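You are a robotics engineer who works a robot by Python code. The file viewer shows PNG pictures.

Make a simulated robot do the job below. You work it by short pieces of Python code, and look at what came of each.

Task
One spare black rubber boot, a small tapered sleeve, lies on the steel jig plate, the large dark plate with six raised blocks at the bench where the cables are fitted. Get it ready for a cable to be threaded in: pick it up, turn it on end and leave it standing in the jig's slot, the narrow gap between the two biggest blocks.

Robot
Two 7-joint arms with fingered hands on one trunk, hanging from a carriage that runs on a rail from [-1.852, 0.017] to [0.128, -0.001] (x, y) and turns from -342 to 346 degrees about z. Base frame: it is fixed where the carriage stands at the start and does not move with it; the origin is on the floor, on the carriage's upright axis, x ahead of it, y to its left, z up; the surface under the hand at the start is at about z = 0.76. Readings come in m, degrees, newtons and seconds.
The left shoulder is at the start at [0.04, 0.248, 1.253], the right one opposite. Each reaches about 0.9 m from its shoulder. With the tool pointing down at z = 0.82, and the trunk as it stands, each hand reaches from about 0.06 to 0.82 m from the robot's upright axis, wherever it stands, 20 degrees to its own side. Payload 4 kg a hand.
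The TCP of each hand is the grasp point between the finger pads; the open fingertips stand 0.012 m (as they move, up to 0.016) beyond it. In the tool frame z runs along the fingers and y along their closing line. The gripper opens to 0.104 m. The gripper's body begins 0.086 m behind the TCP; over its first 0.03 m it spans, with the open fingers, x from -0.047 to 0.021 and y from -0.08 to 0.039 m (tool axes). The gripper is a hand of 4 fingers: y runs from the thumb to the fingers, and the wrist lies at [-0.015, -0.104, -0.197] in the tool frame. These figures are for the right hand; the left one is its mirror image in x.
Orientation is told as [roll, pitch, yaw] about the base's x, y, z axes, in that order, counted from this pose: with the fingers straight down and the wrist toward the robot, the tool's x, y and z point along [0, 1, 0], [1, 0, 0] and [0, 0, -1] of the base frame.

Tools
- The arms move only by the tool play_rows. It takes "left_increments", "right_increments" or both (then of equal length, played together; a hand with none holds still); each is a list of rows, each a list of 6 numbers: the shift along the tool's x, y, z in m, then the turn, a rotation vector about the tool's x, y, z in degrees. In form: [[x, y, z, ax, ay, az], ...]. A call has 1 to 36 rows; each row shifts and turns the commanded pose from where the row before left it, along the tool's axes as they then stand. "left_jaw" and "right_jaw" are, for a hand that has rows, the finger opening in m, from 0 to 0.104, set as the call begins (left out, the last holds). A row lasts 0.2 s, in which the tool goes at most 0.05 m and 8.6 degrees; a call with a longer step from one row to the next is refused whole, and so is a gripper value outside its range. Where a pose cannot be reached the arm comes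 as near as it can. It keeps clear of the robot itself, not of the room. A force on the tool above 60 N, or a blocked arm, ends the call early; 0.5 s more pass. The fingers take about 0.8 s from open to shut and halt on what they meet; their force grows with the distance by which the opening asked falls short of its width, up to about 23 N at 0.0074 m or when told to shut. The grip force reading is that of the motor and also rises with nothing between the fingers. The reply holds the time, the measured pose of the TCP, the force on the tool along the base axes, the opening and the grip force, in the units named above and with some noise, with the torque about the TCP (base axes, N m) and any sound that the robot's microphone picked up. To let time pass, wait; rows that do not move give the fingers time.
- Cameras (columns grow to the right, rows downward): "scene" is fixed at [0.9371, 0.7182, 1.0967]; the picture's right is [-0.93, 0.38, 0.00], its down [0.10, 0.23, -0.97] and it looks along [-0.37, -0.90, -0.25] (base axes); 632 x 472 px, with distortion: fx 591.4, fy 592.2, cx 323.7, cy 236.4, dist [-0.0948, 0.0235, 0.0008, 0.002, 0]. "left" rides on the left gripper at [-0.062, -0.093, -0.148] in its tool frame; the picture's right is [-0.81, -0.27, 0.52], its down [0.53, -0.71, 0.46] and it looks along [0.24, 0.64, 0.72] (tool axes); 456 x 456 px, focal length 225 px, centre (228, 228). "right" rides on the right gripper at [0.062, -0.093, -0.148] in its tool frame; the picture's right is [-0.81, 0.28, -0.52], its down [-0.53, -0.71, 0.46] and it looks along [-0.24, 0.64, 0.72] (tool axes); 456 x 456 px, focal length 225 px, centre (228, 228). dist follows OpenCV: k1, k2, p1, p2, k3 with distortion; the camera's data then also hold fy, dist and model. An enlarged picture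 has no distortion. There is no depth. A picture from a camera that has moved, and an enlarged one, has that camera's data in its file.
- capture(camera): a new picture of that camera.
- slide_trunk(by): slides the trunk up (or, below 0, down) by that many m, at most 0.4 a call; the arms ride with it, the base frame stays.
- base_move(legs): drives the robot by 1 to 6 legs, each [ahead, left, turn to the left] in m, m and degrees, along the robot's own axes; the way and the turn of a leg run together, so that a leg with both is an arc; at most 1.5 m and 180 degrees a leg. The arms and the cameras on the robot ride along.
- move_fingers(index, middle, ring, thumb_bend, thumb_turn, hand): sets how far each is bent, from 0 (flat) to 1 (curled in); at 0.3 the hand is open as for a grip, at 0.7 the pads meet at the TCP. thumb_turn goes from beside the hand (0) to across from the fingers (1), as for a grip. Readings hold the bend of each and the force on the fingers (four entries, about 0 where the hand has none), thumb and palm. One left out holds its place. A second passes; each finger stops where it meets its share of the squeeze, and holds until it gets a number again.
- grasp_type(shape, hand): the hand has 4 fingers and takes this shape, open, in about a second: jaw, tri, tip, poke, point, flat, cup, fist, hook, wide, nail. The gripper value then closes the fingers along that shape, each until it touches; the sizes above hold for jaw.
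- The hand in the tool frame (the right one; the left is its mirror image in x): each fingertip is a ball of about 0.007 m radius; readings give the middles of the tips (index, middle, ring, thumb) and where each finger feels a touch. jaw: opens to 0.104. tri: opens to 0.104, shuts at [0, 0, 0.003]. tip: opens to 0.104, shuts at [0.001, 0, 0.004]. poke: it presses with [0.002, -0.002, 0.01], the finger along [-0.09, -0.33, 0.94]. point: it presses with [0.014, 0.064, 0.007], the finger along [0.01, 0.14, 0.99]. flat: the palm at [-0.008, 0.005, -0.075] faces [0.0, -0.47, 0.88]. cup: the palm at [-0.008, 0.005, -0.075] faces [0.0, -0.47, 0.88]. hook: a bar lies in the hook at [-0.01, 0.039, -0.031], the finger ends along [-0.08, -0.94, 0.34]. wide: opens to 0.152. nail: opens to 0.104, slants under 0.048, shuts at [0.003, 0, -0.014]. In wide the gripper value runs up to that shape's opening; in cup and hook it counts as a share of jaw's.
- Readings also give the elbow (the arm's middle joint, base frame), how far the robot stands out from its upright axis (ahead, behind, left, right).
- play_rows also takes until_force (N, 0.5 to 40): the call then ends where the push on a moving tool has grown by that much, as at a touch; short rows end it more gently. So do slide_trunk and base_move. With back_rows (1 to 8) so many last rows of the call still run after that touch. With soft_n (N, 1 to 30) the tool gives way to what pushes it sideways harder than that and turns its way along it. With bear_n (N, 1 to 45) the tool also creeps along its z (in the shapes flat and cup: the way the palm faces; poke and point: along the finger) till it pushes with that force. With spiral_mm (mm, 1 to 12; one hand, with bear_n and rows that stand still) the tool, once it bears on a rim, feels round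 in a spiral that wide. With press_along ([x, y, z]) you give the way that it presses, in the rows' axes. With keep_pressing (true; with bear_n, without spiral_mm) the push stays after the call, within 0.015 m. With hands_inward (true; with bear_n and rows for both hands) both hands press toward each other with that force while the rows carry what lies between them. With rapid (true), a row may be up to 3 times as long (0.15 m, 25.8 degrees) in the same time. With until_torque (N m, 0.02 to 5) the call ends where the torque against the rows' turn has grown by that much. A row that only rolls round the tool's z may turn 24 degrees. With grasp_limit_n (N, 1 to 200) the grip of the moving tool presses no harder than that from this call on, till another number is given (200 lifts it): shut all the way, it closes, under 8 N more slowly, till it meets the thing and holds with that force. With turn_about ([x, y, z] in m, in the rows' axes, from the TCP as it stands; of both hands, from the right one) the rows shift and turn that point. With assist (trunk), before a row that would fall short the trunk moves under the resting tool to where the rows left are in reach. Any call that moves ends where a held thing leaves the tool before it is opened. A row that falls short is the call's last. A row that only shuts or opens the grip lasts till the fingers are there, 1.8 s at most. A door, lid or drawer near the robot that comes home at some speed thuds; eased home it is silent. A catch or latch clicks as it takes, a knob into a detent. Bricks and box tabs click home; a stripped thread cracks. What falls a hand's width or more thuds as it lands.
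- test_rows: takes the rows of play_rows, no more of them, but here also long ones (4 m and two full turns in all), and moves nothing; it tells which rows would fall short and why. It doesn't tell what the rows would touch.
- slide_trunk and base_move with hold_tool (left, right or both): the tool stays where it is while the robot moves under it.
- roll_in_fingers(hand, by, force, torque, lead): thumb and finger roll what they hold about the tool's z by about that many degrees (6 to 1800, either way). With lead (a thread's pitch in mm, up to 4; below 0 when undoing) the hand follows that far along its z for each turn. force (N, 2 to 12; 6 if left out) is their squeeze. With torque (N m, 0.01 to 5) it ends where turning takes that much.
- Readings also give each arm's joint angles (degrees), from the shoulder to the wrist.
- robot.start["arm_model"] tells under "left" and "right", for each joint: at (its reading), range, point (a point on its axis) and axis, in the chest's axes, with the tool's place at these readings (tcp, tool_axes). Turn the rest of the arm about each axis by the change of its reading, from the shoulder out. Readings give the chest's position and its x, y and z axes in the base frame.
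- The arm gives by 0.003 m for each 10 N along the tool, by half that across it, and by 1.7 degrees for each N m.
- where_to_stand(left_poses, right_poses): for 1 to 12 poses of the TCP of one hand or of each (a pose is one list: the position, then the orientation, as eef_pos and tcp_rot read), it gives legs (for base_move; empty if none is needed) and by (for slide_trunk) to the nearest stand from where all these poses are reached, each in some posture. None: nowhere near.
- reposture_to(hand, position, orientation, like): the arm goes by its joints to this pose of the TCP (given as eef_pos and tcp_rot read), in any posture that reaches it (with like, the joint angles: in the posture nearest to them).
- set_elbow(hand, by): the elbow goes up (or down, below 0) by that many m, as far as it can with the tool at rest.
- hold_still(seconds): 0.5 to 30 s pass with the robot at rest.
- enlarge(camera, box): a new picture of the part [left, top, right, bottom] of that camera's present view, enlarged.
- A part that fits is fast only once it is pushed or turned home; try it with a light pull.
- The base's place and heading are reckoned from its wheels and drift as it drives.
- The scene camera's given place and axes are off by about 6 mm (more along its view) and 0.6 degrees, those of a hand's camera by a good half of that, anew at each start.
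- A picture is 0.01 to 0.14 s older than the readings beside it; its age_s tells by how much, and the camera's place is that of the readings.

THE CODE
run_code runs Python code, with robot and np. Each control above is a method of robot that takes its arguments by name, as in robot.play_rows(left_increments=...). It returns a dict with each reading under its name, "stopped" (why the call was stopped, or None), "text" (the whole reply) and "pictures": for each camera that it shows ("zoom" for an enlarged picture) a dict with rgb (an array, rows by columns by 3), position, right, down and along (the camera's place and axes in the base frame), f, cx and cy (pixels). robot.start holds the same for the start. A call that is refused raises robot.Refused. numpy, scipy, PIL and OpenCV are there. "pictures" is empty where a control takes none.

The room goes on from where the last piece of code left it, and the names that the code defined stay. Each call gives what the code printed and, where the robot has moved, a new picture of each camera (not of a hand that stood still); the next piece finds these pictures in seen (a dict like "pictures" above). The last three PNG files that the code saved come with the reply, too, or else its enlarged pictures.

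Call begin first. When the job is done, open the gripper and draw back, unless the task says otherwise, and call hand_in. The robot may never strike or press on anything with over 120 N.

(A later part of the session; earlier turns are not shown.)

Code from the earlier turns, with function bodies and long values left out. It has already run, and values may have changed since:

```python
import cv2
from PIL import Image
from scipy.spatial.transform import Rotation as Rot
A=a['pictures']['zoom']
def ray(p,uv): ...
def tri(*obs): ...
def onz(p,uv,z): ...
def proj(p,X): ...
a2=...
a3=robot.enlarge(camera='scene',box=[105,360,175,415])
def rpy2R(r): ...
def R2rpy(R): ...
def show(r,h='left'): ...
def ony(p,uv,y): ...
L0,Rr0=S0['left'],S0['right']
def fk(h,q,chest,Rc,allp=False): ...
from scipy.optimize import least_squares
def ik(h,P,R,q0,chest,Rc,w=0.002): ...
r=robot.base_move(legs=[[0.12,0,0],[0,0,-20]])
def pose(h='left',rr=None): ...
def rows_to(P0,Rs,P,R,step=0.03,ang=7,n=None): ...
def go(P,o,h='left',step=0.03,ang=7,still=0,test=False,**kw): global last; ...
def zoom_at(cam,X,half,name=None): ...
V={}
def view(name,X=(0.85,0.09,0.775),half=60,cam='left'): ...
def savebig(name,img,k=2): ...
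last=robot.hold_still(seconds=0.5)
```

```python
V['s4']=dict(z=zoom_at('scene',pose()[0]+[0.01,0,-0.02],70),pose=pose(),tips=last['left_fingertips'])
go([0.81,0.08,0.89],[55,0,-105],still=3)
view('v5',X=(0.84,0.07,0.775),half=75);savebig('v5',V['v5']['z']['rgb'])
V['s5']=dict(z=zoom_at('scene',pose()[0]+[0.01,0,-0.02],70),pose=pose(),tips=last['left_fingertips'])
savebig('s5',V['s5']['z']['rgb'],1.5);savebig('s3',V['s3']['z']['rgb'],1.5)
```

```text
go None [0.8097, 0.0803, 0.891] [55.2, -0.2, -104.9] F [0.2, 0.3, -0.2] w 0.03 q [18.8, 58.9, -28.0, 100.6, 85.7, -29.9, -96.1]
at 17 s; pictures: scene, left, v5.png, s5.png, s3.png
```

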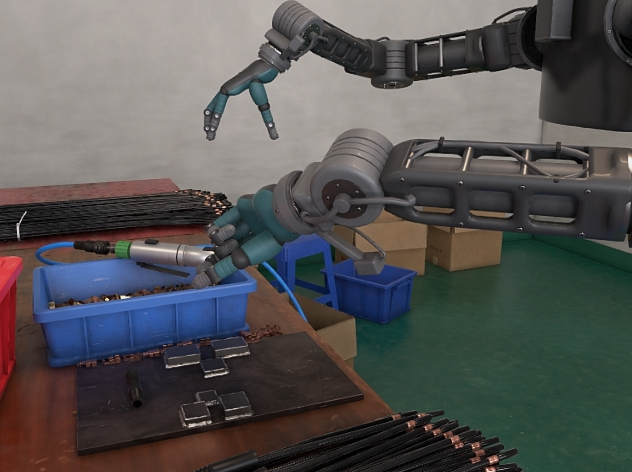

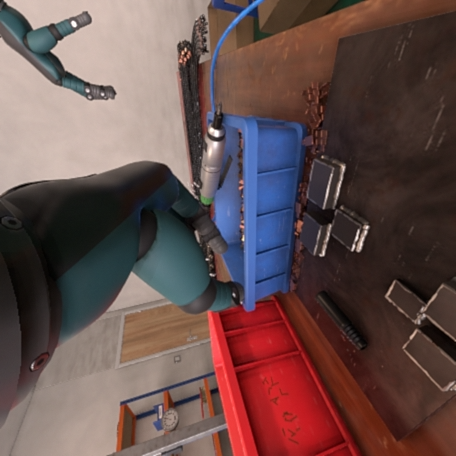

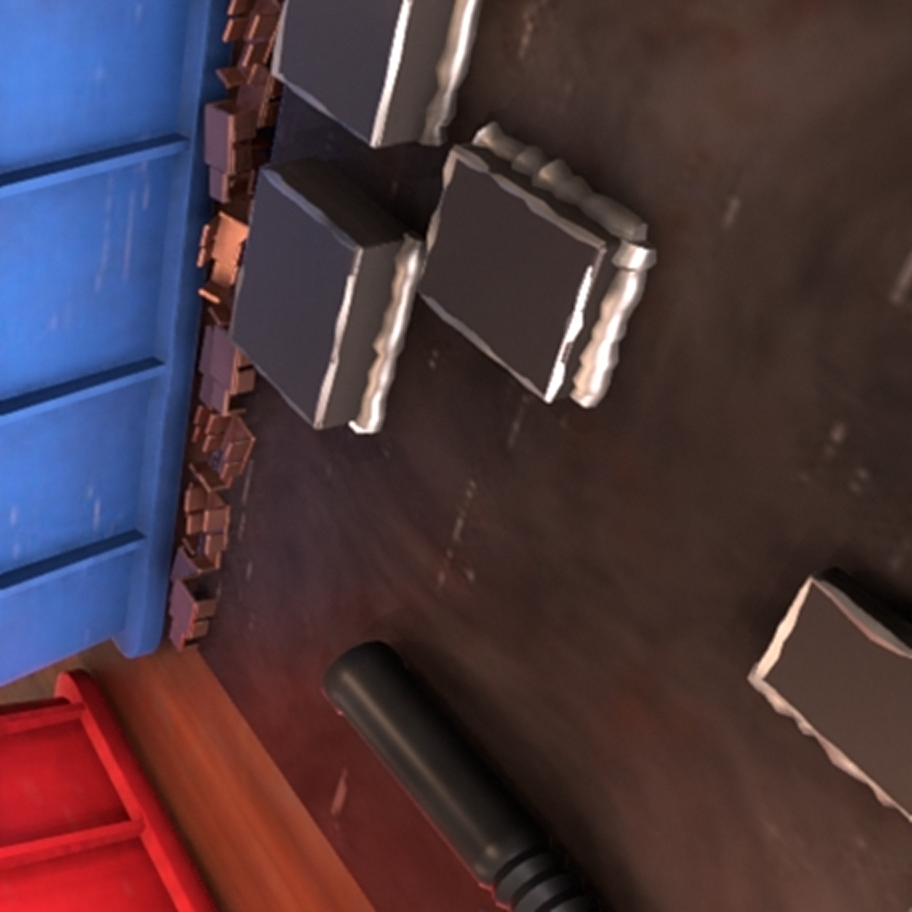

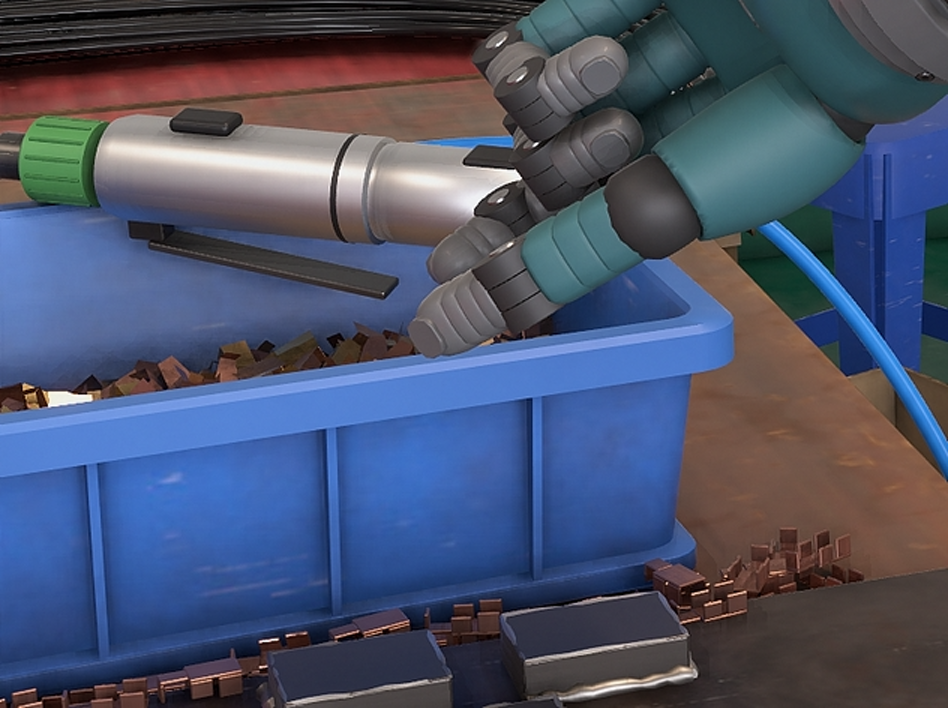

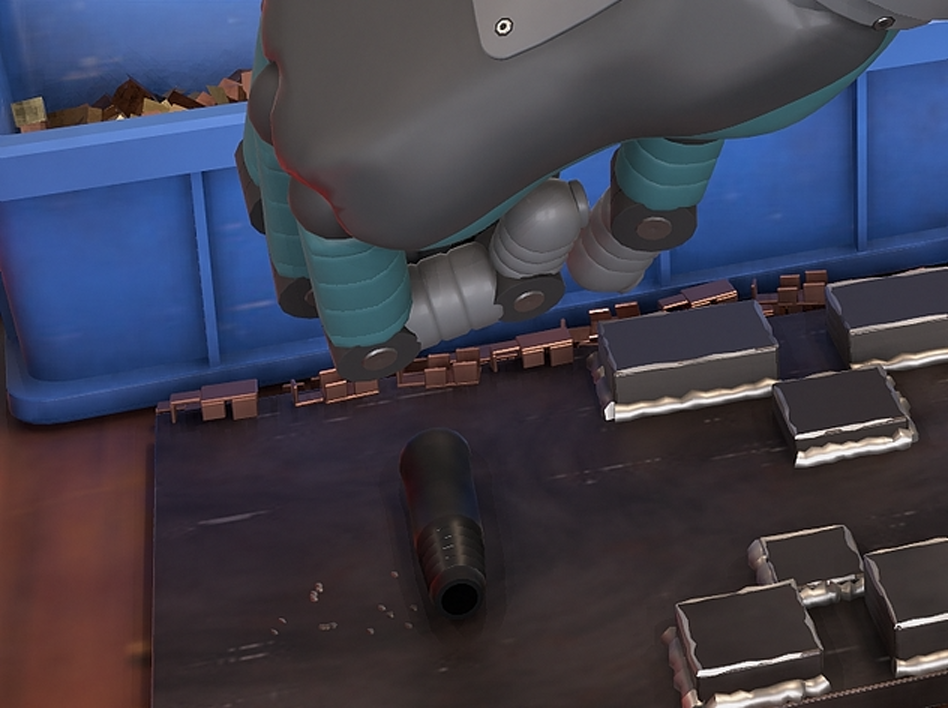

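```python
OBS={
'v1':dict(b1a=(748,179),b1b=(602,282),b1c=(711,415),b1d=(873,309),b2b=(781,477),b3a=(655,453),b3b=(504,548),b3c=(578,655),b3d=(740,552),b4a=(288,614),b4d=(326,691),b5a=(110,607)),
'v2':dict(b1a=(772,232),b1b=(619,308),b1c=(762,473),b2b=(853,555),b3a=(694,497),b3b=(528,571),b3c=(624,704),b3d=(802,625),b4a=(277,595),b4d=(324,688),b5a=(78,560)),
'v3':dict(b1a=(630,348),b1b=(516,382),b1c=(622,575),b1d=(745,532),b2a=(820,628),b2b=(695,672),b3a=(565,576),b3b=(436,619),b3c=(514,781),b3d=(650,728),b4a=(217,587),b4d=(254,704),b5a=(48,509)),
'v4':dict(b1a=(422,223),b1b=(394,338),b1c=(563,353),b1d=(592,228),b2a=(679,225),b2b=(655,351),b2c=(885,371),b2d=(906,231),b3a=(544,403),b3b=(512,538),b3c=(651,559),b3d=(677,415),b4a=(393,711),b4d=(486,738),b5a=(256,821)),
'v5':dict(b1a=(230,335),b1b=(318,429),b1c=(361,248),b1d=(264,167),b2a=(273,72),b2b=(375,147),b3a=(419,290),b3b=(550,402),b3c=(606,245),b3d=(455,146),b4a=(750,679),b4d=(813,577))}
OBS={k:{n:np.array(uv)/2 for n,uv in d.items()} for k,d in OBS.items()}
V['a2']=dict(z=a2['pictures']['zoom'])
OBS['a2']={n:np.array(uv,float) for n,uv in dict(b1a=(85,197),b1b=(105,257),b1c=(294,226),b1d=(268,172),b2a=(349,154),b2b=(377,208),b2c=(562,179),b2d=(530,128),b3a=(287,270),b3b=(313,332),b3c=(443,308),b3d=(416,249)).items()}
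def corr(p,c):
    M=np.array([p['right'],p['down'],p['along']]).T
    U,_,Vt=np.linalg.svd(M);M=U@Vt
    M2=M@Rot.from_rotvec(c[3:6]).as_matrix()
    q=dict(p);q['position']=np.array(p['position'])+M@c[:3];q['right'],q['down'],q['along']=M2.T
    return q
names=sorted({n for d in OBS.values() for n in d})
X0=np.array([tri(*[(V[k]['z'],d[n]) for k,d in OBS.items() if n in d and k!='a2'])[0] if sum(n in d for k,d in OBS.items() if k!='a2')>1 else onz(V['v4']['z'],OBS['v4'][n],0.78) for n in names])
lv=[k for k in OBS if k[0]=='v']
def res(x):
    cl,cs=x[:6],x[6:12];pv=x[12:12+6*len(lv)].reshape(-1,6);X=x[12+6*len(lv):].reshape(-1,3);out=[]
    for k,d in OBS.items():
        p=corr(V[k]['z'],cs) if k[0]!='v' else corr(corr(V[k]['z'],cl),pv[lv.index(k)])
        for n,uv in d.items(): out+=list((proj(p,X[names.index(n)])-uv)/(1.0 if k[0]=='v' else 2))
    return np.r_[out,cl[:3]/0.003,cl[3:]/np.radians(0.35),cs[:3]/0.006,cs[3:]/np.radians(0.6),(pv[:,:3]/0.0003).ravel(),(pv[:,3:]/np.radians(0.05)).ravel()]
s=least_squares(res,np.r_[np.zeros(12+6*len(lv)),X0.ravel()],x_scale=0.001)
CL,CS=s.x[:6],s.x[6:12];XP=dict(zip(names,s.x[12+6*len(lv):].reshape(-1,3)))
cov=np.linalg.inv(s.jac.T@s.jac);sd=np.sqrt(np.diag(cov))
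print('rms',np.sqrt(np.mean(s.fun**2)),'CL',CL[:3],np.degrees(CL[3:]),'CS',CS[:3],np.degrees(CS[3:]))
print(sd[:6],sd[-3:])
for n in names: print(n,XP[n])
c1,c2,c3,c4,c5=[corr(V[k]['z'],CL) for k in lv];cA=corr(A,CS);cA3=corr(a3['pictures']['zoom'],CS)
print('narrow',tri((c1,(149/2,419/2)),(c2,(106/2,355/2)),(cA3,(293,370))))
print('wide',tri((c1,(408/2,232/2)),(c2,(388/2,217/2)),(c3,(337/2,240/2)),(c4,(212/2,412/2)),(c5,(362/2,678/2))))
print('scratch',tri((c1,(347/2,135/2)),(c2,(295/2,99/2)),(c3,(266/2,111/2)),(c5,(339/2,793/2))))
print('scratch2',tri((c1,(456/2,833/2)),(c2,(489/2,877/2)),(c4,(702/2,754/2))))
```

```text
rms 0.4916380080006228 CL [ 0.0029  0.0028 -0.0027] [-0.1602  0.0865  0.3236] CS [ 0.007  -0.0029 -0.0035] [ 0.2608  0.4071 -0.1757]
[0.0009 0.0008 0.0008 0.0028 0.0026 0.0032] [0.0009 0.0006 0.0014]
b1a [0.8541 0.0193 0.7805]
b1b [0.8543 0.0494 0.7797]
b1c [0.8138 0.0502 0.7799]
b1d [0.8137 0.0201 0.78  ]
b2a [0.7947 0.0188 0.7806]
b2b [0.7951 0.0481 0.7799]
b2c [0.753  0.0489 0.7799]
b2d [0.7526 0.0192 0.7801]
b3a [0.8173 0.06   0.7749]
b3b [0.8179 0.0904 0.7748]
b3c [0.7902 0.0903 0.7745]
b3d [0.7899 0.0599 0.775 ]
b4a [0.8357 0.1301 0.7716]
b4d [0.8152 0.1311 0.7718]
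b5a [0.8579 0.1599 0.777 ]
narrow (array([0.9   , 0.1353, 0.7746]), array([0.    , 0.0005, 0.0005]))
wide (array([0.8999, 0.0709, 0.7756]), array([0.0005, 0.0007, 0.0006, 0.0005, 0.001 ]))
scratch (array([0.9453, 0.0675, 0.7685]), array([0.    , 0.0002, 0.0001, 0.0003]))
scratch2 (array([0.7761, 0.1238, 0.7683]), array([0.0004, 0.0005, 0.0001]))
at 17 s; pictures: none, as the robot has not moved
```

```python
go([0.84,0.13,0.90],[0,0,-45])
go([0.90,0.125,0.85],[-35,0,0],still=2)
go([0.9005,0.110,0.804],[-35,0,0],step=0.015,still=3)
def cview(name,X,half,cam='left',k=2,marks=()):
    z=view(name,X,half,cam);c=corr(z,CL if cam=='left' else CS);V[name]['c']=c
    img=cv2.resize(z['rgb'],None,fx=k,fy=k,interpolation=cv2.INTER_CUBIC)
    img=(255*(img/255.)**0.75).astype(np.uint8).copy()
    for m in marks:
        u,v=proj(c,m)*k;cv2.drawMarker(img,(int(round(u)),int(round(v))),(0,255,0),cv2.MARKER_CROSS,10,1)
    Image.fromarray(img).save(name+'.png');return c
def tips():
    P,R=pose();return [P+R@np.array(t) for t in last['left_fingertips']]
T=tips();print(T)
mk=[T[0],T[3],[0.9,0.0709,0.7756],[0.9,0.1353,0.7746],[0.9,0.108,0.775]]
cview('g1',[0.9,0.105,0.785],55,marks=mk);cview('g1s',[0.9,0.11,0.80],45,'scene',1.5,marks=mk)
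```

```text
go None [0.8399, 0.1293, 0.9009] [-0.3, 0.2, -45.0] F [0.3, -0.9, 0.4] w 0.03 q [38.3, 49.1, -27.5, 84.2, 64.1, -66.9, -12.0]
go None [0.9022, 0.1252, 0.8496] [-35.1, -0.3, 0.0] F [-0.4, 0.2, 0.0] w 0.03 q [30.7, 40.4, -17.5, 71.2, 60.3, -48.4, 27.0]
go None [0.8994, 0.1106, 0.8042] [-35.1, -0.3, 0.0] F [-0.9, -0.8, -0.2] w 0.03 q [30.1, 36.7, -18.8, 66.4, 59.5, -43.8, 23.9]
[array([0.9212, 0.1082, 0.8011]), array([0.8948, 0.1461, 0.8373]), array([0.8923, 0.1622, 0.8345]), array([0.8766, 0.1083, 0.802 ])]
at 24 s; pictures: scene, left, g1.png, g1s.png
```

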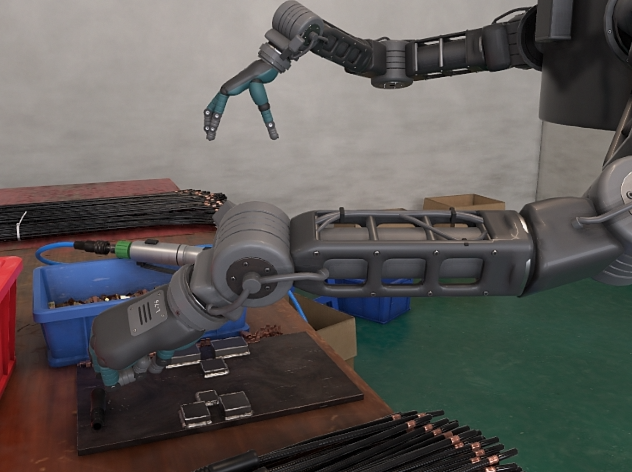

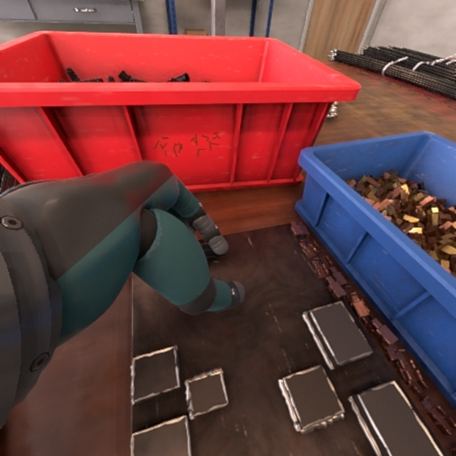

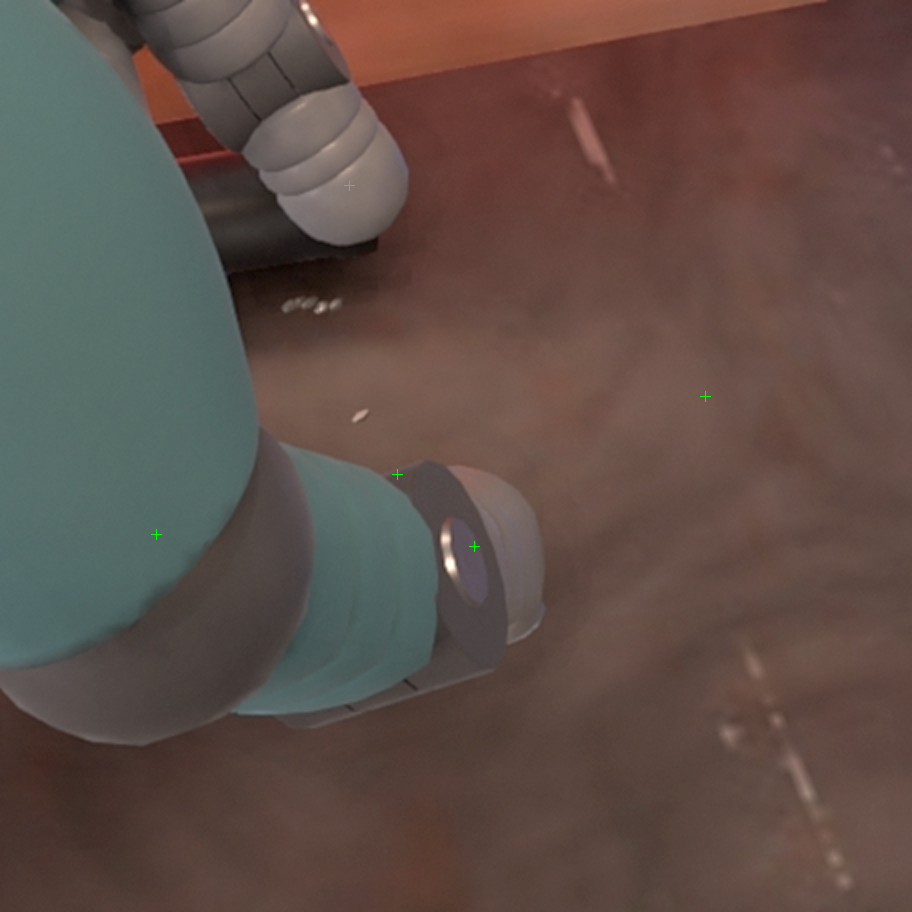

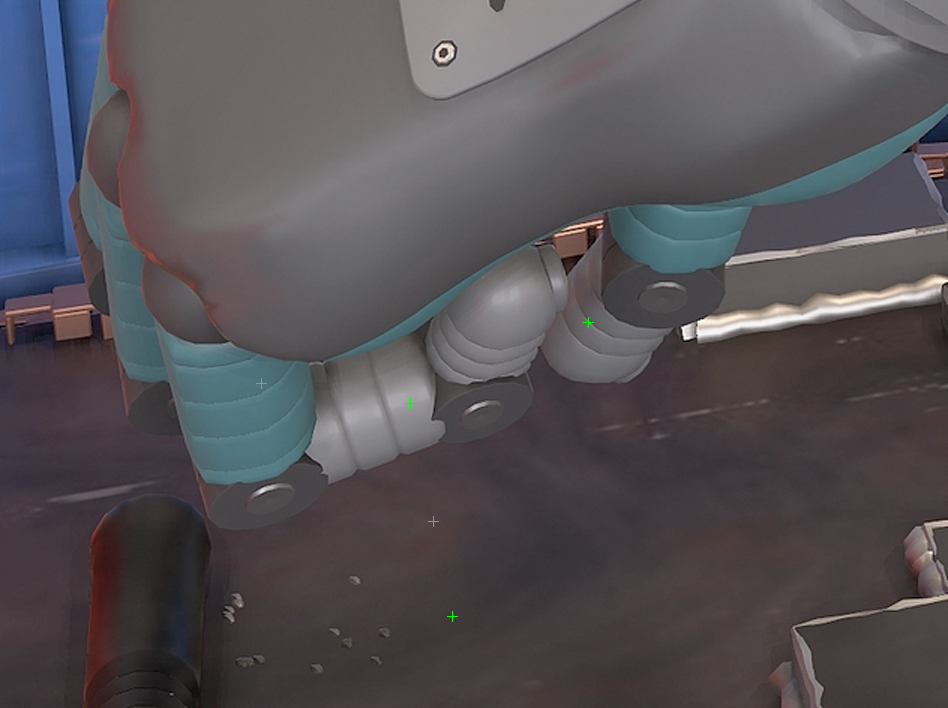

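```python
print(last['text'])
go([0.885,0.17,0.87],[-35,0,0],still=3)
go([0.86,0.23,0.88],[-25,0,0],still=3)
cview('w1',[0.935,0.14,0.775],50);cview('w1s',[0.935,0.14,0.775],40,'scene',1.5)
```

```text
clock: 23.9
left_eef_pos: [0.8994, 0.1106, 0.8042]
left_tcp_rot: [-35.1, -0.3, 0.0]
left_ft_force: [-0.9, -0.8, -0.2]
left_mean force: [-0.06, -0.09, 0.08]
left_ft_torque: [0.01, 0.02, 0.02]
left_gripper_width: 0.03
left_finger_force: 0.0
left_shape: tip
left_bend: [0.58, 0.93, 0.95, 0.58, 1.0]
left_finger forces: [0.1, 0.1, 0.0, 0.0, 0.0, 0.0]
left_fingertips: [[-0.0001, 0.0218, 0.004], [0.01, -0.0044, -0.0475], [0.0248, -0.0069, -0.0545], [-0.0007, -0.0228, 0.003]]
left_joint angles: [30.1, 36.7, -18.8, 66.4, 59.5, -43.8, 23.9]
left_elbow: [0.459, 0.3372, 0.9783]
right_eef_pos: [0.6449, -0.3619, 1.0093]
right_tcp_rot: [0.1, -0.1, -20.2]
right_ft_force: [-0.4, -0.5, 0.0]
right_mean force: [-0.02, 0.14, 0.04]
right_ft_torque: [0.03, 0.03, -0.01]
right_gripper_width: 0.1037
right_finger_force: 0.1
right_shape: jaw
right_bend: [0.3, 0.3, 0.3, 0.3, 0.97]
right_finger forces: [0.1, 0.0, 0.0, 0.0, 0.0, 0.0]
right_fingertips: [[0.0067, 0.0581, 0.0029], [-0.0109, 0.0596, 0.0045], [-0.0284, 0.059, 0.0], [0.0, -0.0594, 0.0022]]
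right_joint angles: [77.1, 42.3, -72.1, 101.0, -128.4, 79.7, -123.6]
right_elbow: [0.2439, -0.5178, 1.1427]
left joints allow a turn about the tool's z of: [50.0, -90.0]
trunk travel left (down, up): [-0.315, 0.448]
robot x, y, heading: [0.1201, -0.0003, -20.4]
stands out: [0.734, 0.094, 0.518, 0.522]
chest position: [0.121, -0.0002, 1.1941]
chest axes: [[0.9383, -0.3457, 0.0], [0.3457, 0.9383, -0.0001], [0.0, 0.0001, 1.0]]
go None [0.8851, 0.1695, 0.8699] [-34.8, 0.2, 0.0] F [-0.1, -0.9, 0.1] w 0.03 q [25.6, 46.3, -12.9, 76.8, 64.9, -51.1, 26.2]
go None [0.8572, 0.2293, 0.8807] [-25.2, 0.0, 0.3] F [1.3, -0.6, 0.4] w 0.03 q [18.9, 56.1, -11.3, 85.0, 63.2, -53.3, 29.3]
at 27 s; pictures: scene, left, w1.png, w1s.png
```

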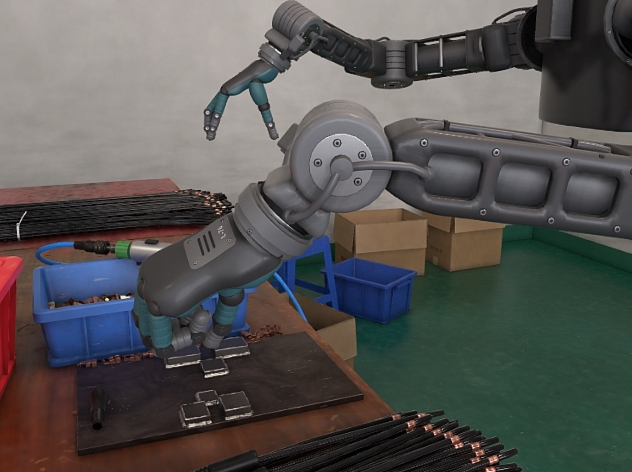

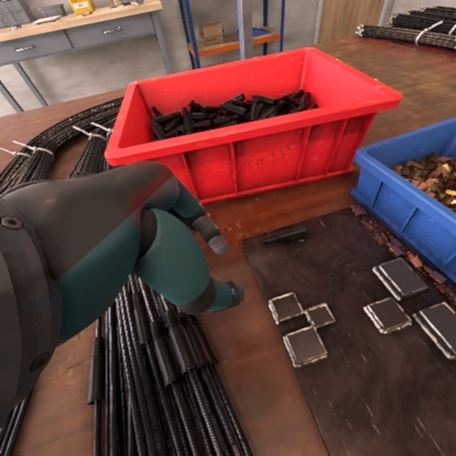

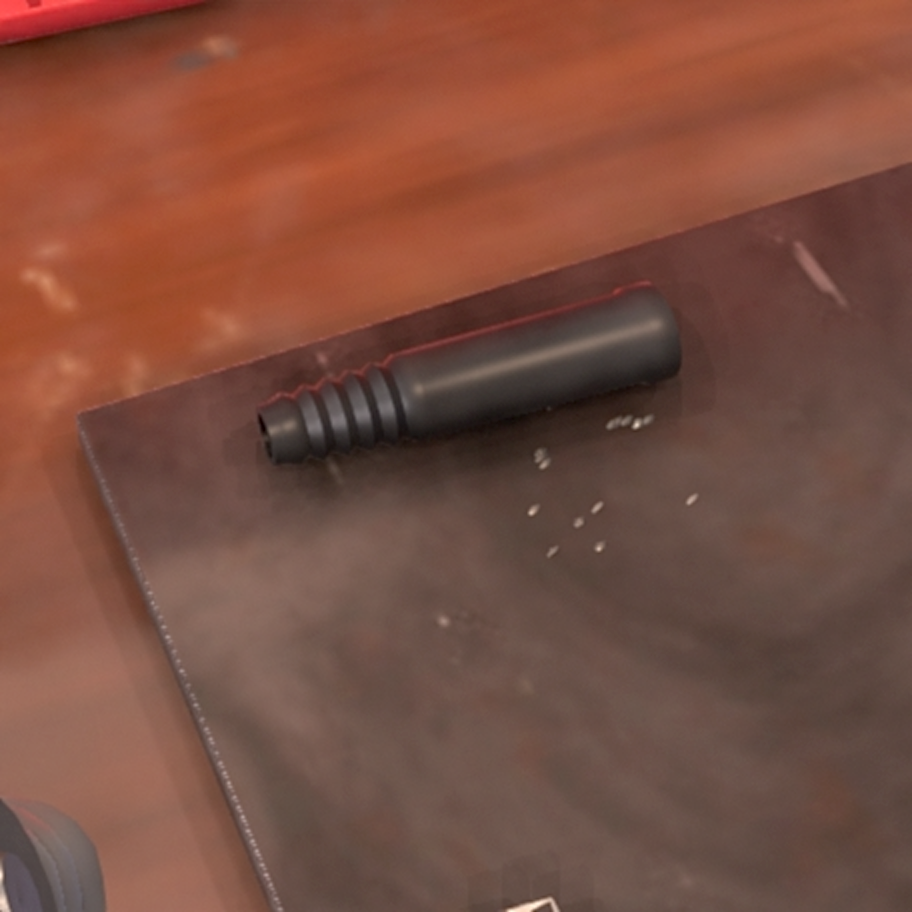

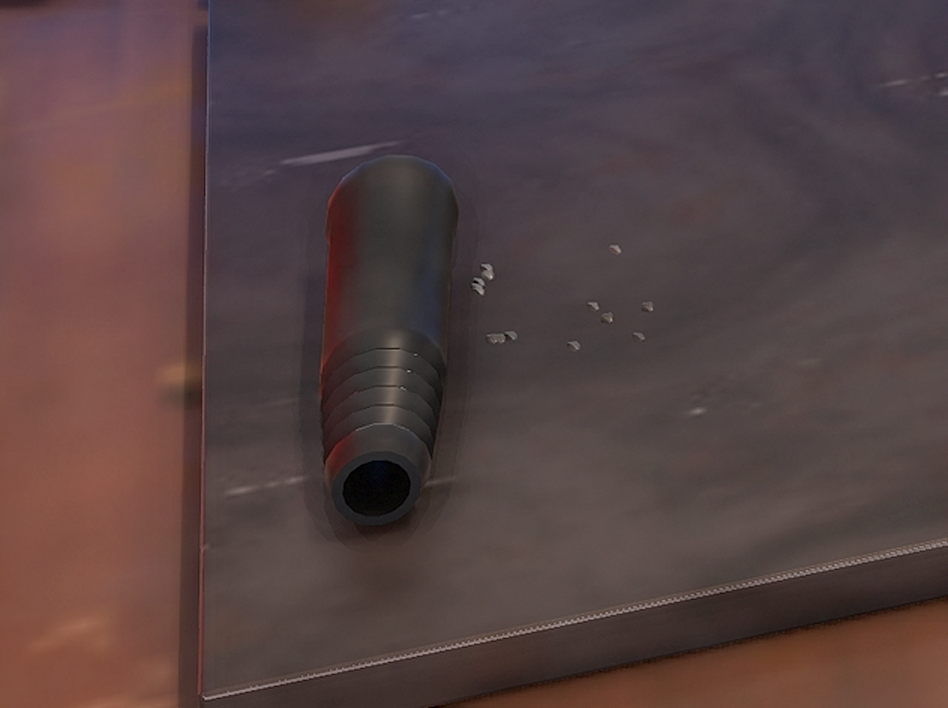

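```python
w1,w1s=V['w1']['c'],V['w1s']['c']
Nn=tri((w1,(266/2,438/2)),(w1s,(375/1.5,487/1.5)));print('narrow',Nn)
print('narrow z',onz(w1,(266/2,438/2),0.7748),onz(w1s,(375/1.5,487/1.5),0.7748))
print('wide z',onz(w1,(662/2,331/2),0.7756),onz(w1s,(393/1.5,219/1.5),0.7756))
print('plate corner',tri((w1,(78/2,412/2)),(w1s,(203/1.5,697/1.5))))
Lf=corr(seen['left'],CL);L0c=corr(L0,CL)
print('red rim',tri((Lf,(401,95)),(L0c,(298,29))),tri((Lf,(107,156)),(L0c,(162,129))))
# blue rim, outer upper edge facing the jig
for uv in [(356,152),(400,181),(455,215)]: print([onz(Lf,uv,z) for z in (0.84,0.85)])
print('blue corner',tri((Lf,(355,151)),(L0c,(285,70))))
cs5=corr(V['s5']['z'],CS)
for uv in [(0,428),(350,372),(700,318)]: print('scene',[onz(cs5,np.array(uv)/1.5,z) for z in (0.84,0.85)])
```

```text
narrow (array([0.9424, 0.1646, 0.7738]), array([0.0004, 0.0004]))
narrow z [0.9421 0.1647 0.7748] [0.9421 0.1668 0.7748]
wide z [0.9381 0.0989 0.7756] [0.9378 0.1033 0.7756]
plate corner (array([0.9624, 0.19  , 0.7673]), array([0.001, 0.001]))
red rim (array([ 1.0198, -0.0681,  0.8896]), array([0.0048, 0.0048])) (array([1.0395, 0.3243, 0.9077]), array([0.0001, 0.0001]))
[array([ 0.9977, -0.0029,  0.84  ]), array([0.986 , 0.0089, 0.85  ])]
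[array([ 0.9223, -0.0092,  0.84  ]), array([0.9143, 0.0029, 0.85  ])]
[array([ 0.8568, -0.0174,  0.84  ]), array([ 0.8521, -0.0049,  0.85  ])]
blue corner (array([ 1.0052, -0.008 ,  0.8361]), array([0.0001, 0.0001]))
scene [array([ 0.9115, -0.0059,  0.84  ]), array([0.9123, 0.0221, 0.85  ])]
scene [array([ 0.8246, -0.015 ,  0.84  ]), array([0.8287, 0.0134, 0.85  ])]
scene [array([ 0.7278, -0.0234,  0.84  ]), array([0.7356, 0.0053, 0.85  ])]
at 27 s; pictures: none, as the robot has not moved
```

```python
Wd=np.array([0.938,0.0995,0.7756]);Nr=np.array([0.9423,0.1646,0.7745]);ax=(Nr-Wd)/np.linalg.norm(Nr-Wd)
G=Wd+0.037*ax;og=[-35,0,-3.8];Rg=rpy2R(og)
Pg=np.r_[G[:2],0.776]-Rg@np.array([-0.0004,-0.0005,0.0035]);print(G,Pg)
go(Pg+[0,0.005,0.07],og,still=1)
go(Pg+[0,0,0.025],og,step=0.012,still=3)
T=tips();print(T)
mk=[T[0],T[3],Wd,Nr,G]
cview('g2',G+[0,0,0.01],55,marks=mk);cview('g2s',G+[0,0,0.015],45,'scene',1.5,marks=mk)
```

```text
[0.9404 0.1364 0.775 ] [0.9411 0.1387 0.7786]
go None [0.9437, 0.1438, 0.8476] [-35.0, 0.1, -4.2] F [0.7, 0.7, 0.8] w 0.03 q [43.0, 35.8, -18.1, 50.5, 68.7, -50.8, 7.0]
go None [0.9409, 0.1383, 0.8025] [-34.9, 0.1, -3.6] F [0.0, -1.2, 0.6] w 0.03 q [42.1, 32.7, -17.5, 45.0, 69.6, -46.8, 2.1]
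[array([0.9625, 0.1346, 0.7992]), array([0.9388, 0.1739, 0.8357]), array([0.9373, 0.1901, 0.833 ]), array([0.918 , 0.1374, 0.8005])]
at 30 s; pictures: scene, left, g2.png, g2s.png
```

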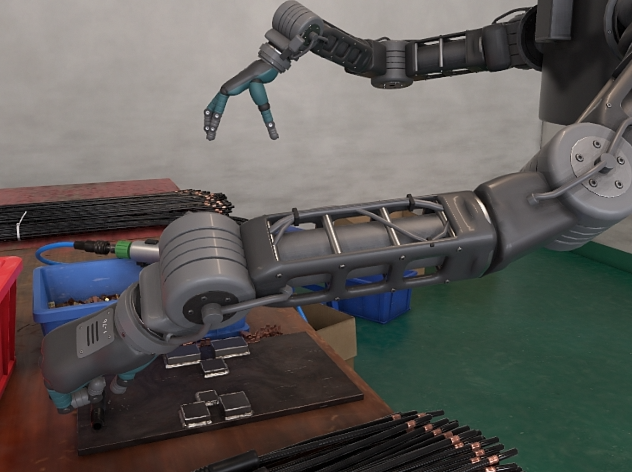

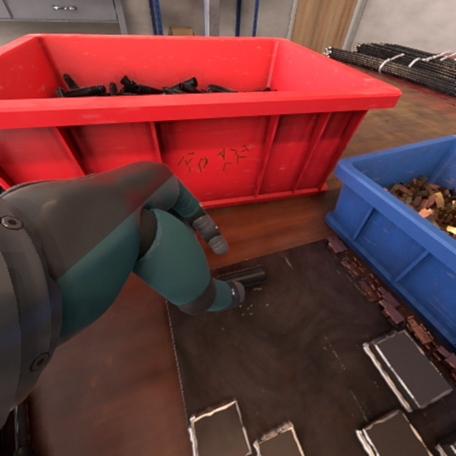

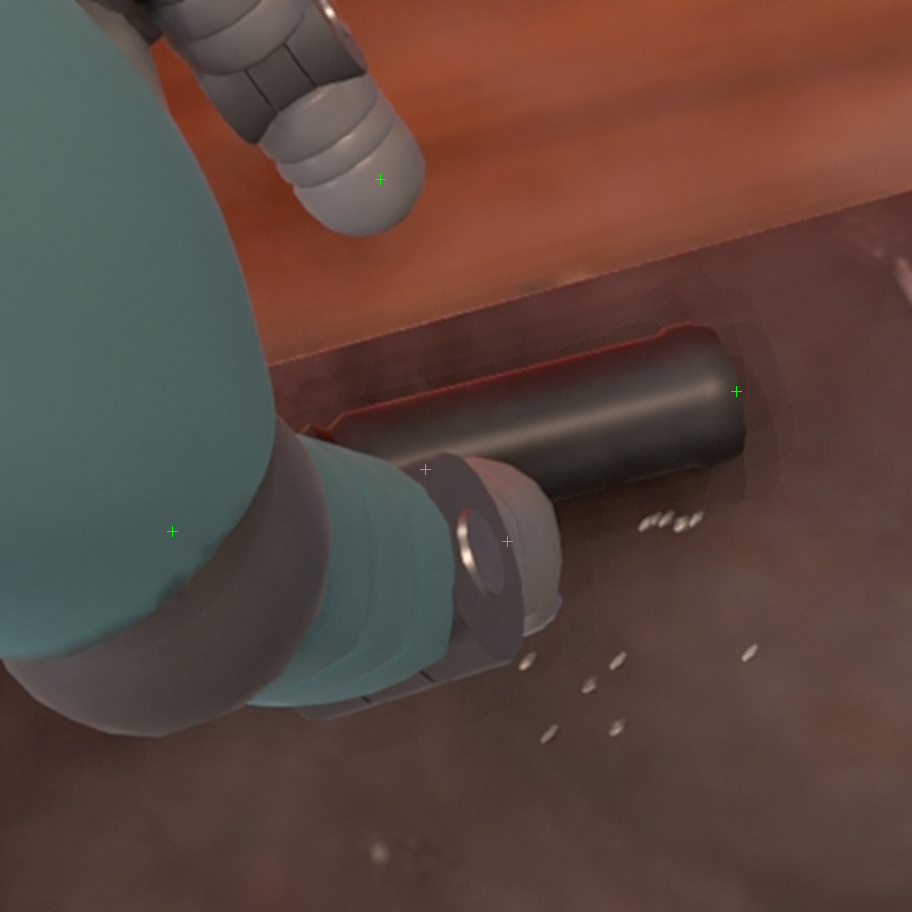

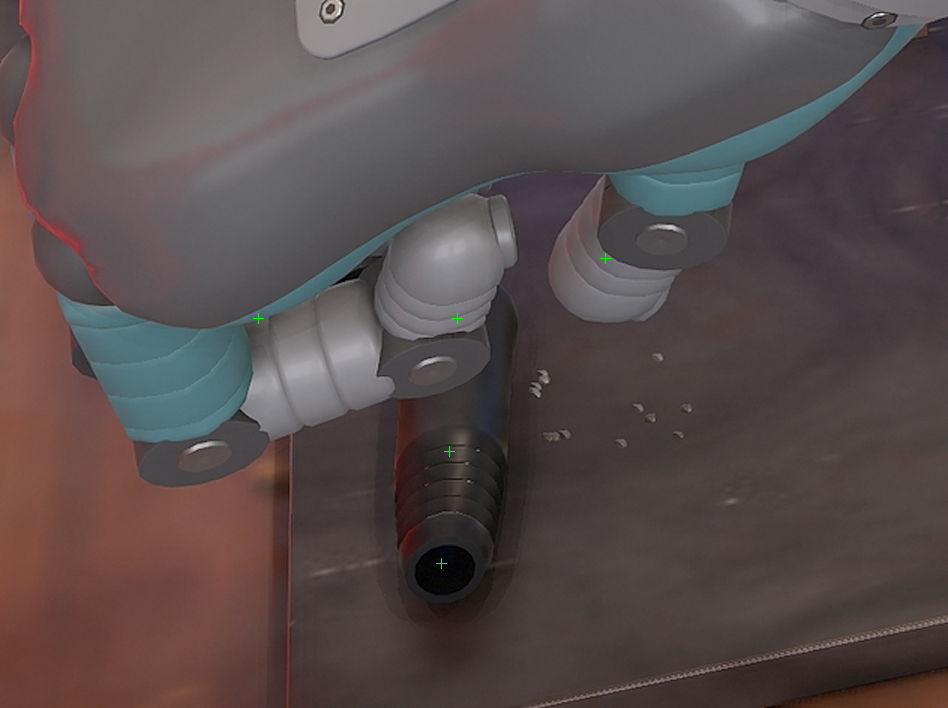

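```python
go(Pg+[0,0,0.008],og,step=0.008,still=1)
go(Pg+[0,0,-0.004],og,step=0.002,until_force=2.0)
print(last['text'])
T=tips();print(T)
mk=[T[0],T[3],Wd,Nr,G]
cview('g3',G+[0,0,0.003],55,marks=mk);cview('g3s',G+[0,0,0.01],45,'scene',1.5,marks=mk)
```

```text
go None [0.9416, 0.1402, 0.7866] [-34.9, 0.1, -3.6] F [-0.1, -0.5, 0.0] w 0.03 q [42.7, 31.4, -17.0, 41.3, 70.7, -45.6, -1.5]
go stopped in row 7 (left hand): the force on the tool changed by as much as was asked; the commanded pose now lies on the row's line, as far along as the tool got [0.9408, 0.1387, 0.7802] [-35.1, -0.2, -4.1] F [-1.0, 0.5, 0.3] w 0.0306 q [43.0, 30.7, -16.4, 39.4, 71.8, -45.1, -4.4]
clock: 32.5
left_eef_pos: [0.9408, 0.1387, 0.7802]
left_tcp_rot: [-35.1, -0.2, -4.1]
left_ft_force: [-1.0, 0.5, 0.3]
left_ft_torque: [-0.01, 0.0, 0.01]
left_gripper_width: 0.0306
left_finger_force: 0.1
left_shape: tip
left_bend: [0.58, 0.93, 0.95, 0.58, 1.0]
left_finger forces: [0.0, 0.0, 0.0, 0.0, 0.4, 0.0]
left_fingertips: [[-0.0001, 0.0218, 0.004], [0.01, -0.0044, -0.0475], [0.0248, -0.0069, -0.0545], [-0.0007, -0.0228, 0.003]]
left_touch: [-, -, -, [0.0053, -0.0252, 0.0106]]
left_joint angles: [43.0, 30.7, -16.4, 39.4, 71.8, -45.1, -4.4]
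left_elbow: [0.4961, 0.2931, 1.0087]
right_eef_pos: [0.6449, -0.3618, 1.0092]
right_tcp_rot: [0.1, -0.1, -20.2]
right_ft_force: [-0.1, 0.3, 0.5]
right_ft_torque: [-0.02, -0.02, -0.01]
right_gripper_width: 0.1037
right_finger_force: 0.0
right_shape: jaw
right_bend: [0.3, 0.3, 0.3, 0.3, 0.97]
right_finger forces: [0.0, 0.1, 0.0, 0.0, 0.1, 0.1]
right_fingertips: [[0.0067, 0.0581, 0.0029], [-0.0109, 0.0596, 0.0045], [-0.0284, 0.059, 0.0], [0.0, -0.0594, 0.0022]]
right_joint angles: [77.1, 42.3, -72.1, 101.0, -128.3, 79.7, -123.6]
right_elbow: [0.2439, -0.5178, 1.1427]
left joints allow a turn about the tool's z of: [10.0, -60.0]
trunk travel left (down, up): [-0.316, 0.447]
robot x, y, heading: [0.1201, -0.0003, -20.4]
stands out: [0.764, 0.094, 0.568, 0.522]
chest position: [0.121, 0.0, 1.1937]
chest axes: [[0.9383, -0.3457, 0.0], [0.3457, 0.9383, 0.0], [0.0, 0.0, 1.0]]
stopped in row 7 (left hand): the force on the tool changed by as much as was asked; the commanded pose now lies on the row's line, as far along as the tool got
[array([0.9624, 0.1348, 0.7771]), array([0.9388, 0.1744, 0.8133]), array([0.9375, 0.1907, 0.8105]), array([0.9179, 0.138 , 0.7781])]
at 33 s; pictures: scene, left, g3.png, g3s.png
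```

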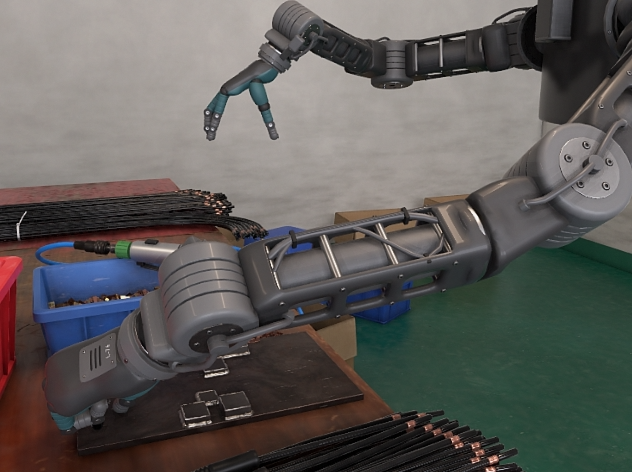

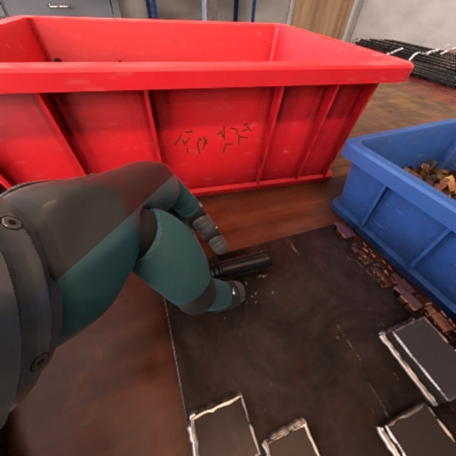

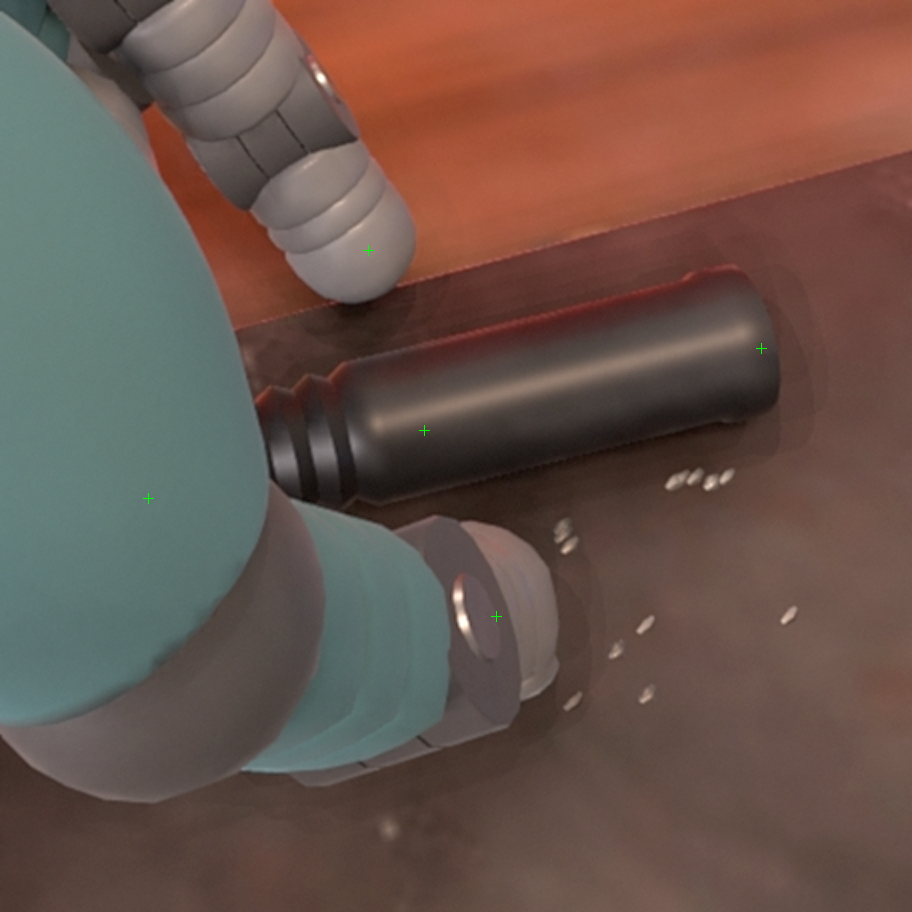

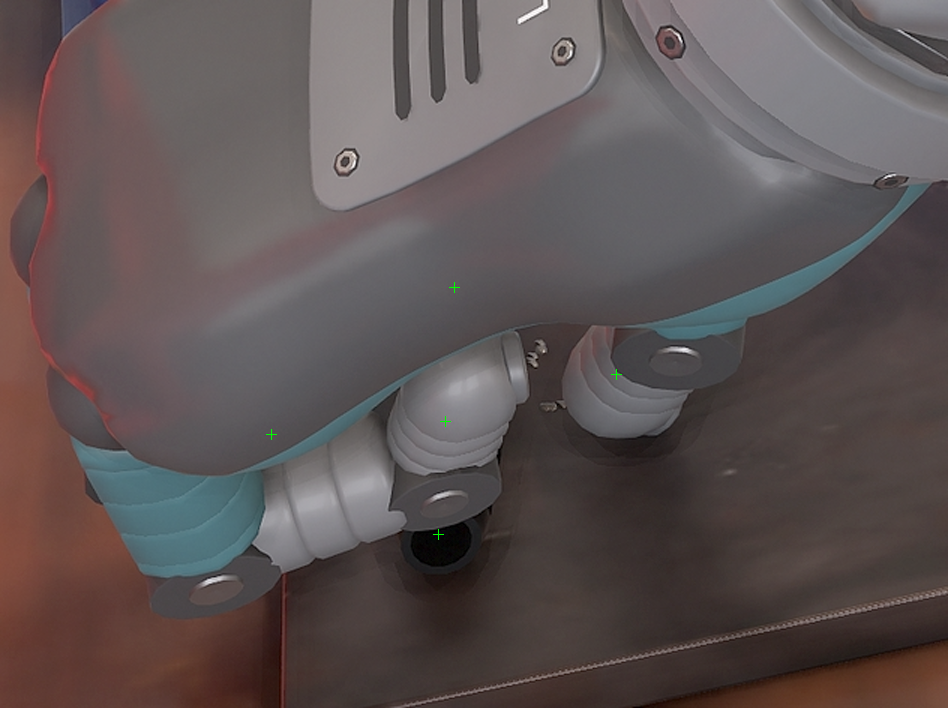

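```python
P,R=pose()
go(P+[0,-0.001,0.0003],R,still=1)
last=robot.play_rows(left_increments=[[0]*6]*6,left_jaw=0.0,grasp_limit_n=7)
show(last);print(last.get('left_touch'),last.get('left_mean force'))
T=tips();print(T)
mk=[T[0],T[3],Wd,Nr,G]
cview('g4',G+[0,0,0.003],55,marks=mk);cview('g4s',G+[0,0,0.01],45,'scene',1.5,marks=mk)
```

```text
go None [0.9402, 0.1394, 0.7803] [-34.9, -0.2, -4.2] F [-0.2, -0.5, 1.1] w 0.0277 q [42.9, 30.7, -16.4, 39.7, 71.7, -45.2, -4.1]
stopped None
  eef_pos [0.9401, 0.1392, 0.78]
  tcp_rot [-35.1, -0.4, -4.2]
  ft_force [0.5, -0.1, -0.3]
  ft_torque [-0.02, -0.01, -0.01]
  gripper_width 0.0088
  finger_force 2.8
  bend [0.65, 0.97, 0.99, 0.66, 1.0]
  finger forces [3.4, 0.1, 0.0, 0.0, 3.9, 0.0]
  fingertips [[-0.0004, 0.0119, 0.0034], [0.0093, -0.0022, -0.054], [0.0253, -0.0056, -0.061], [0.0003, -0.0126, 0.0036]]
  joint angles [42.8, 30.7, -16.4, 39.7, 71.7, -45.1, -4.1]
  elbow [0.5014, 0.2925, 1.0044]
[[-0.0003, 0.0076, 0.0049], None, None, [0.0002, -0.0071, 0.004]] [-0.41, 0.09, 1.18]
[array([0.9518, 0.1361, 0.7775]), array([0.9405, 0.1779, 0.8188]), array([0.9384, 0.1953, 0.8153]), array([0.9274, 0.1383, 0.7768])]
at 35 s; pictures: scene, left, g4.png, g4s.png
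```

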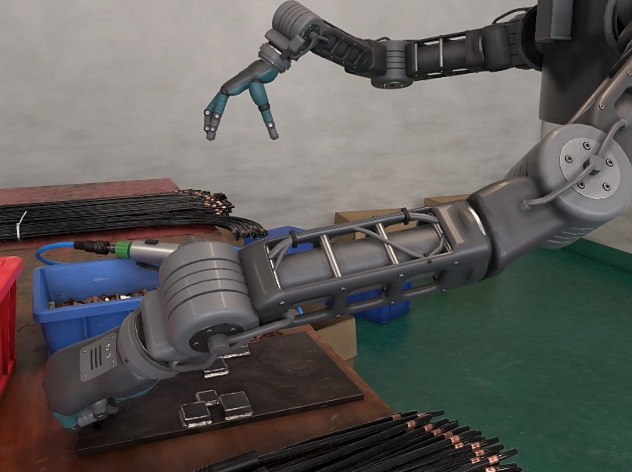

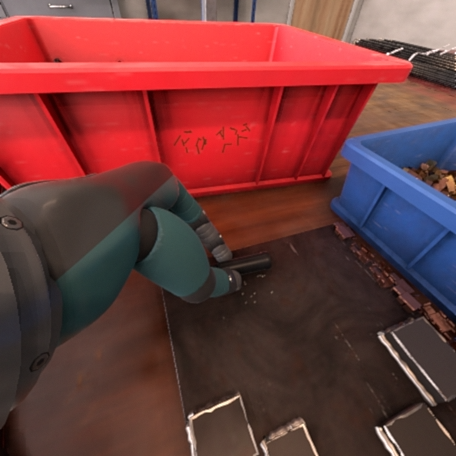

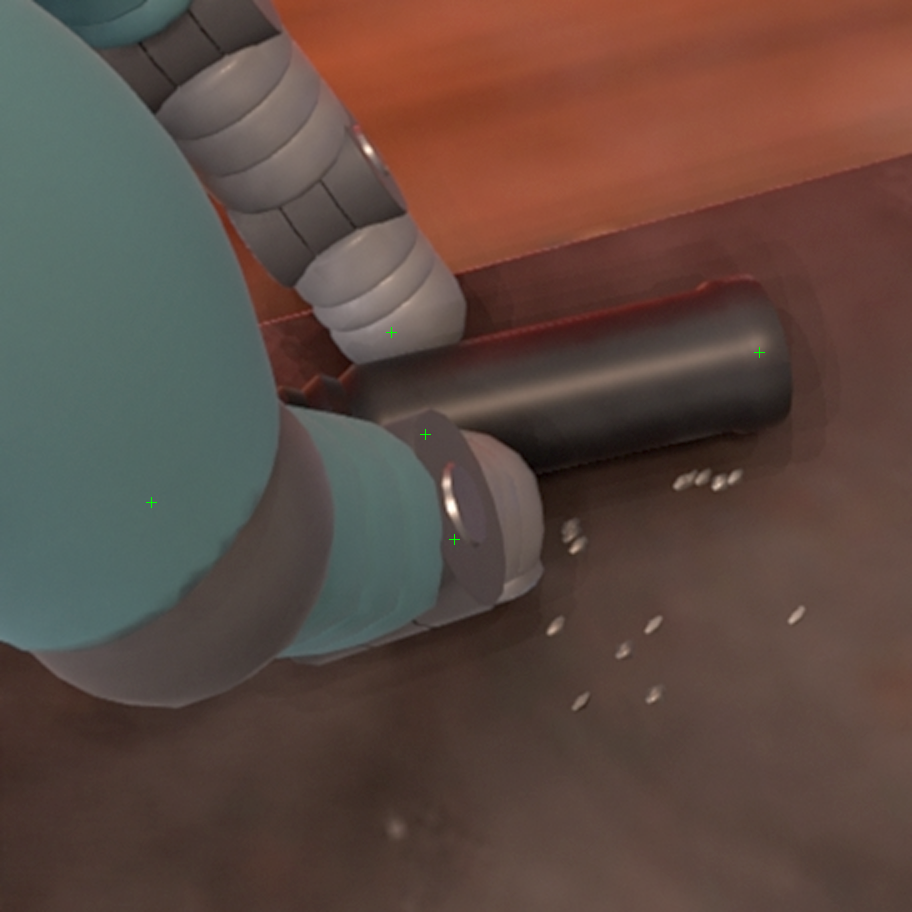

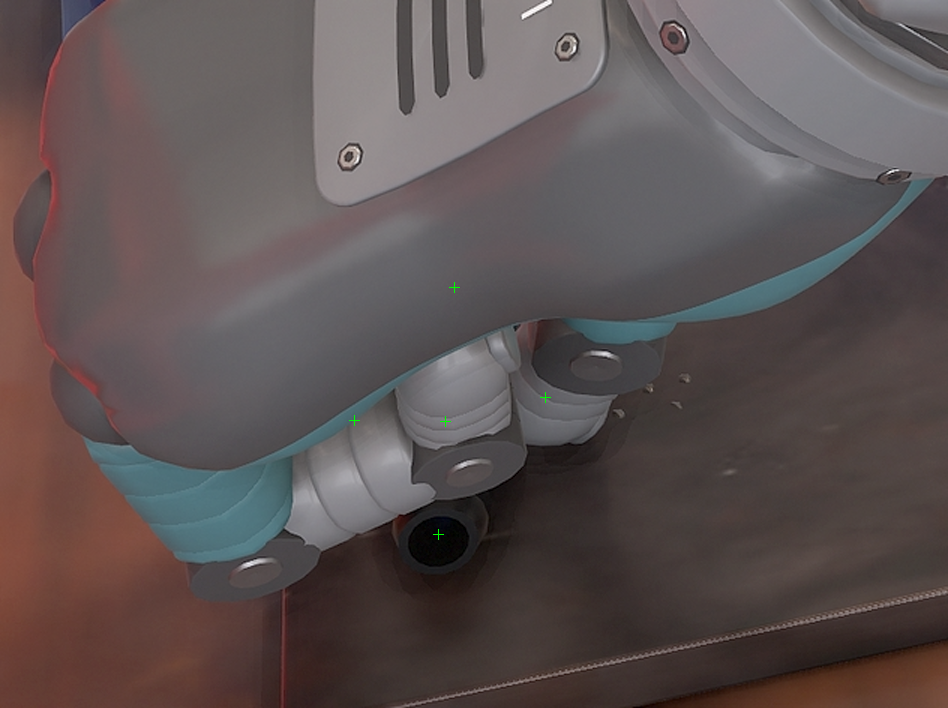

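```python
last=robot.hold_still(seconds=1.0);print(last['left_finger forces'],last['left_gripper_width'],last.get('left_touch'),last['left_finger_force'])
P,R=pose()
go(P+[0,0,0.03],R,step=0.005,still=2)
print(last['left_finger forces'],last['left_gripper_width'],last.get('left_touch'))
P1,R1=pose()
mk=[P1+R1@R.T@(x-P) for x in (Wd,Nr,G)]
cview('g5',mk[2],55,marks=mk);cview('g5s',mk[2],45,'scene',1.5,marks=mk)
```

```text
[3.4, 0.1, 0.1, 0.0, 4.0, 0.0] 0.0088 [[0.0002, 0.0075, 0.0049], None, None, [0.0002, -0.0068, 0.0037]] 2.6
go None [0.9407, 0.1381, 0.8108] [-35.0, -0.4, -4.1] F [-0.1, 0.8, 0.2] w 0.0079 q [41.8, 33.1, -16.9, 46.6, 69.3, -47.6, 2.5]
[3.0, 0.1, 0.0, 0.0, 2.9, 0.0] 0.0079 [[-0.0003, 0.0056, 0.0052], None, None, [0.0002, -0.0076, 0.0048]]
at 38 s; pictures: scene, left, g5.png, g5s.png
```

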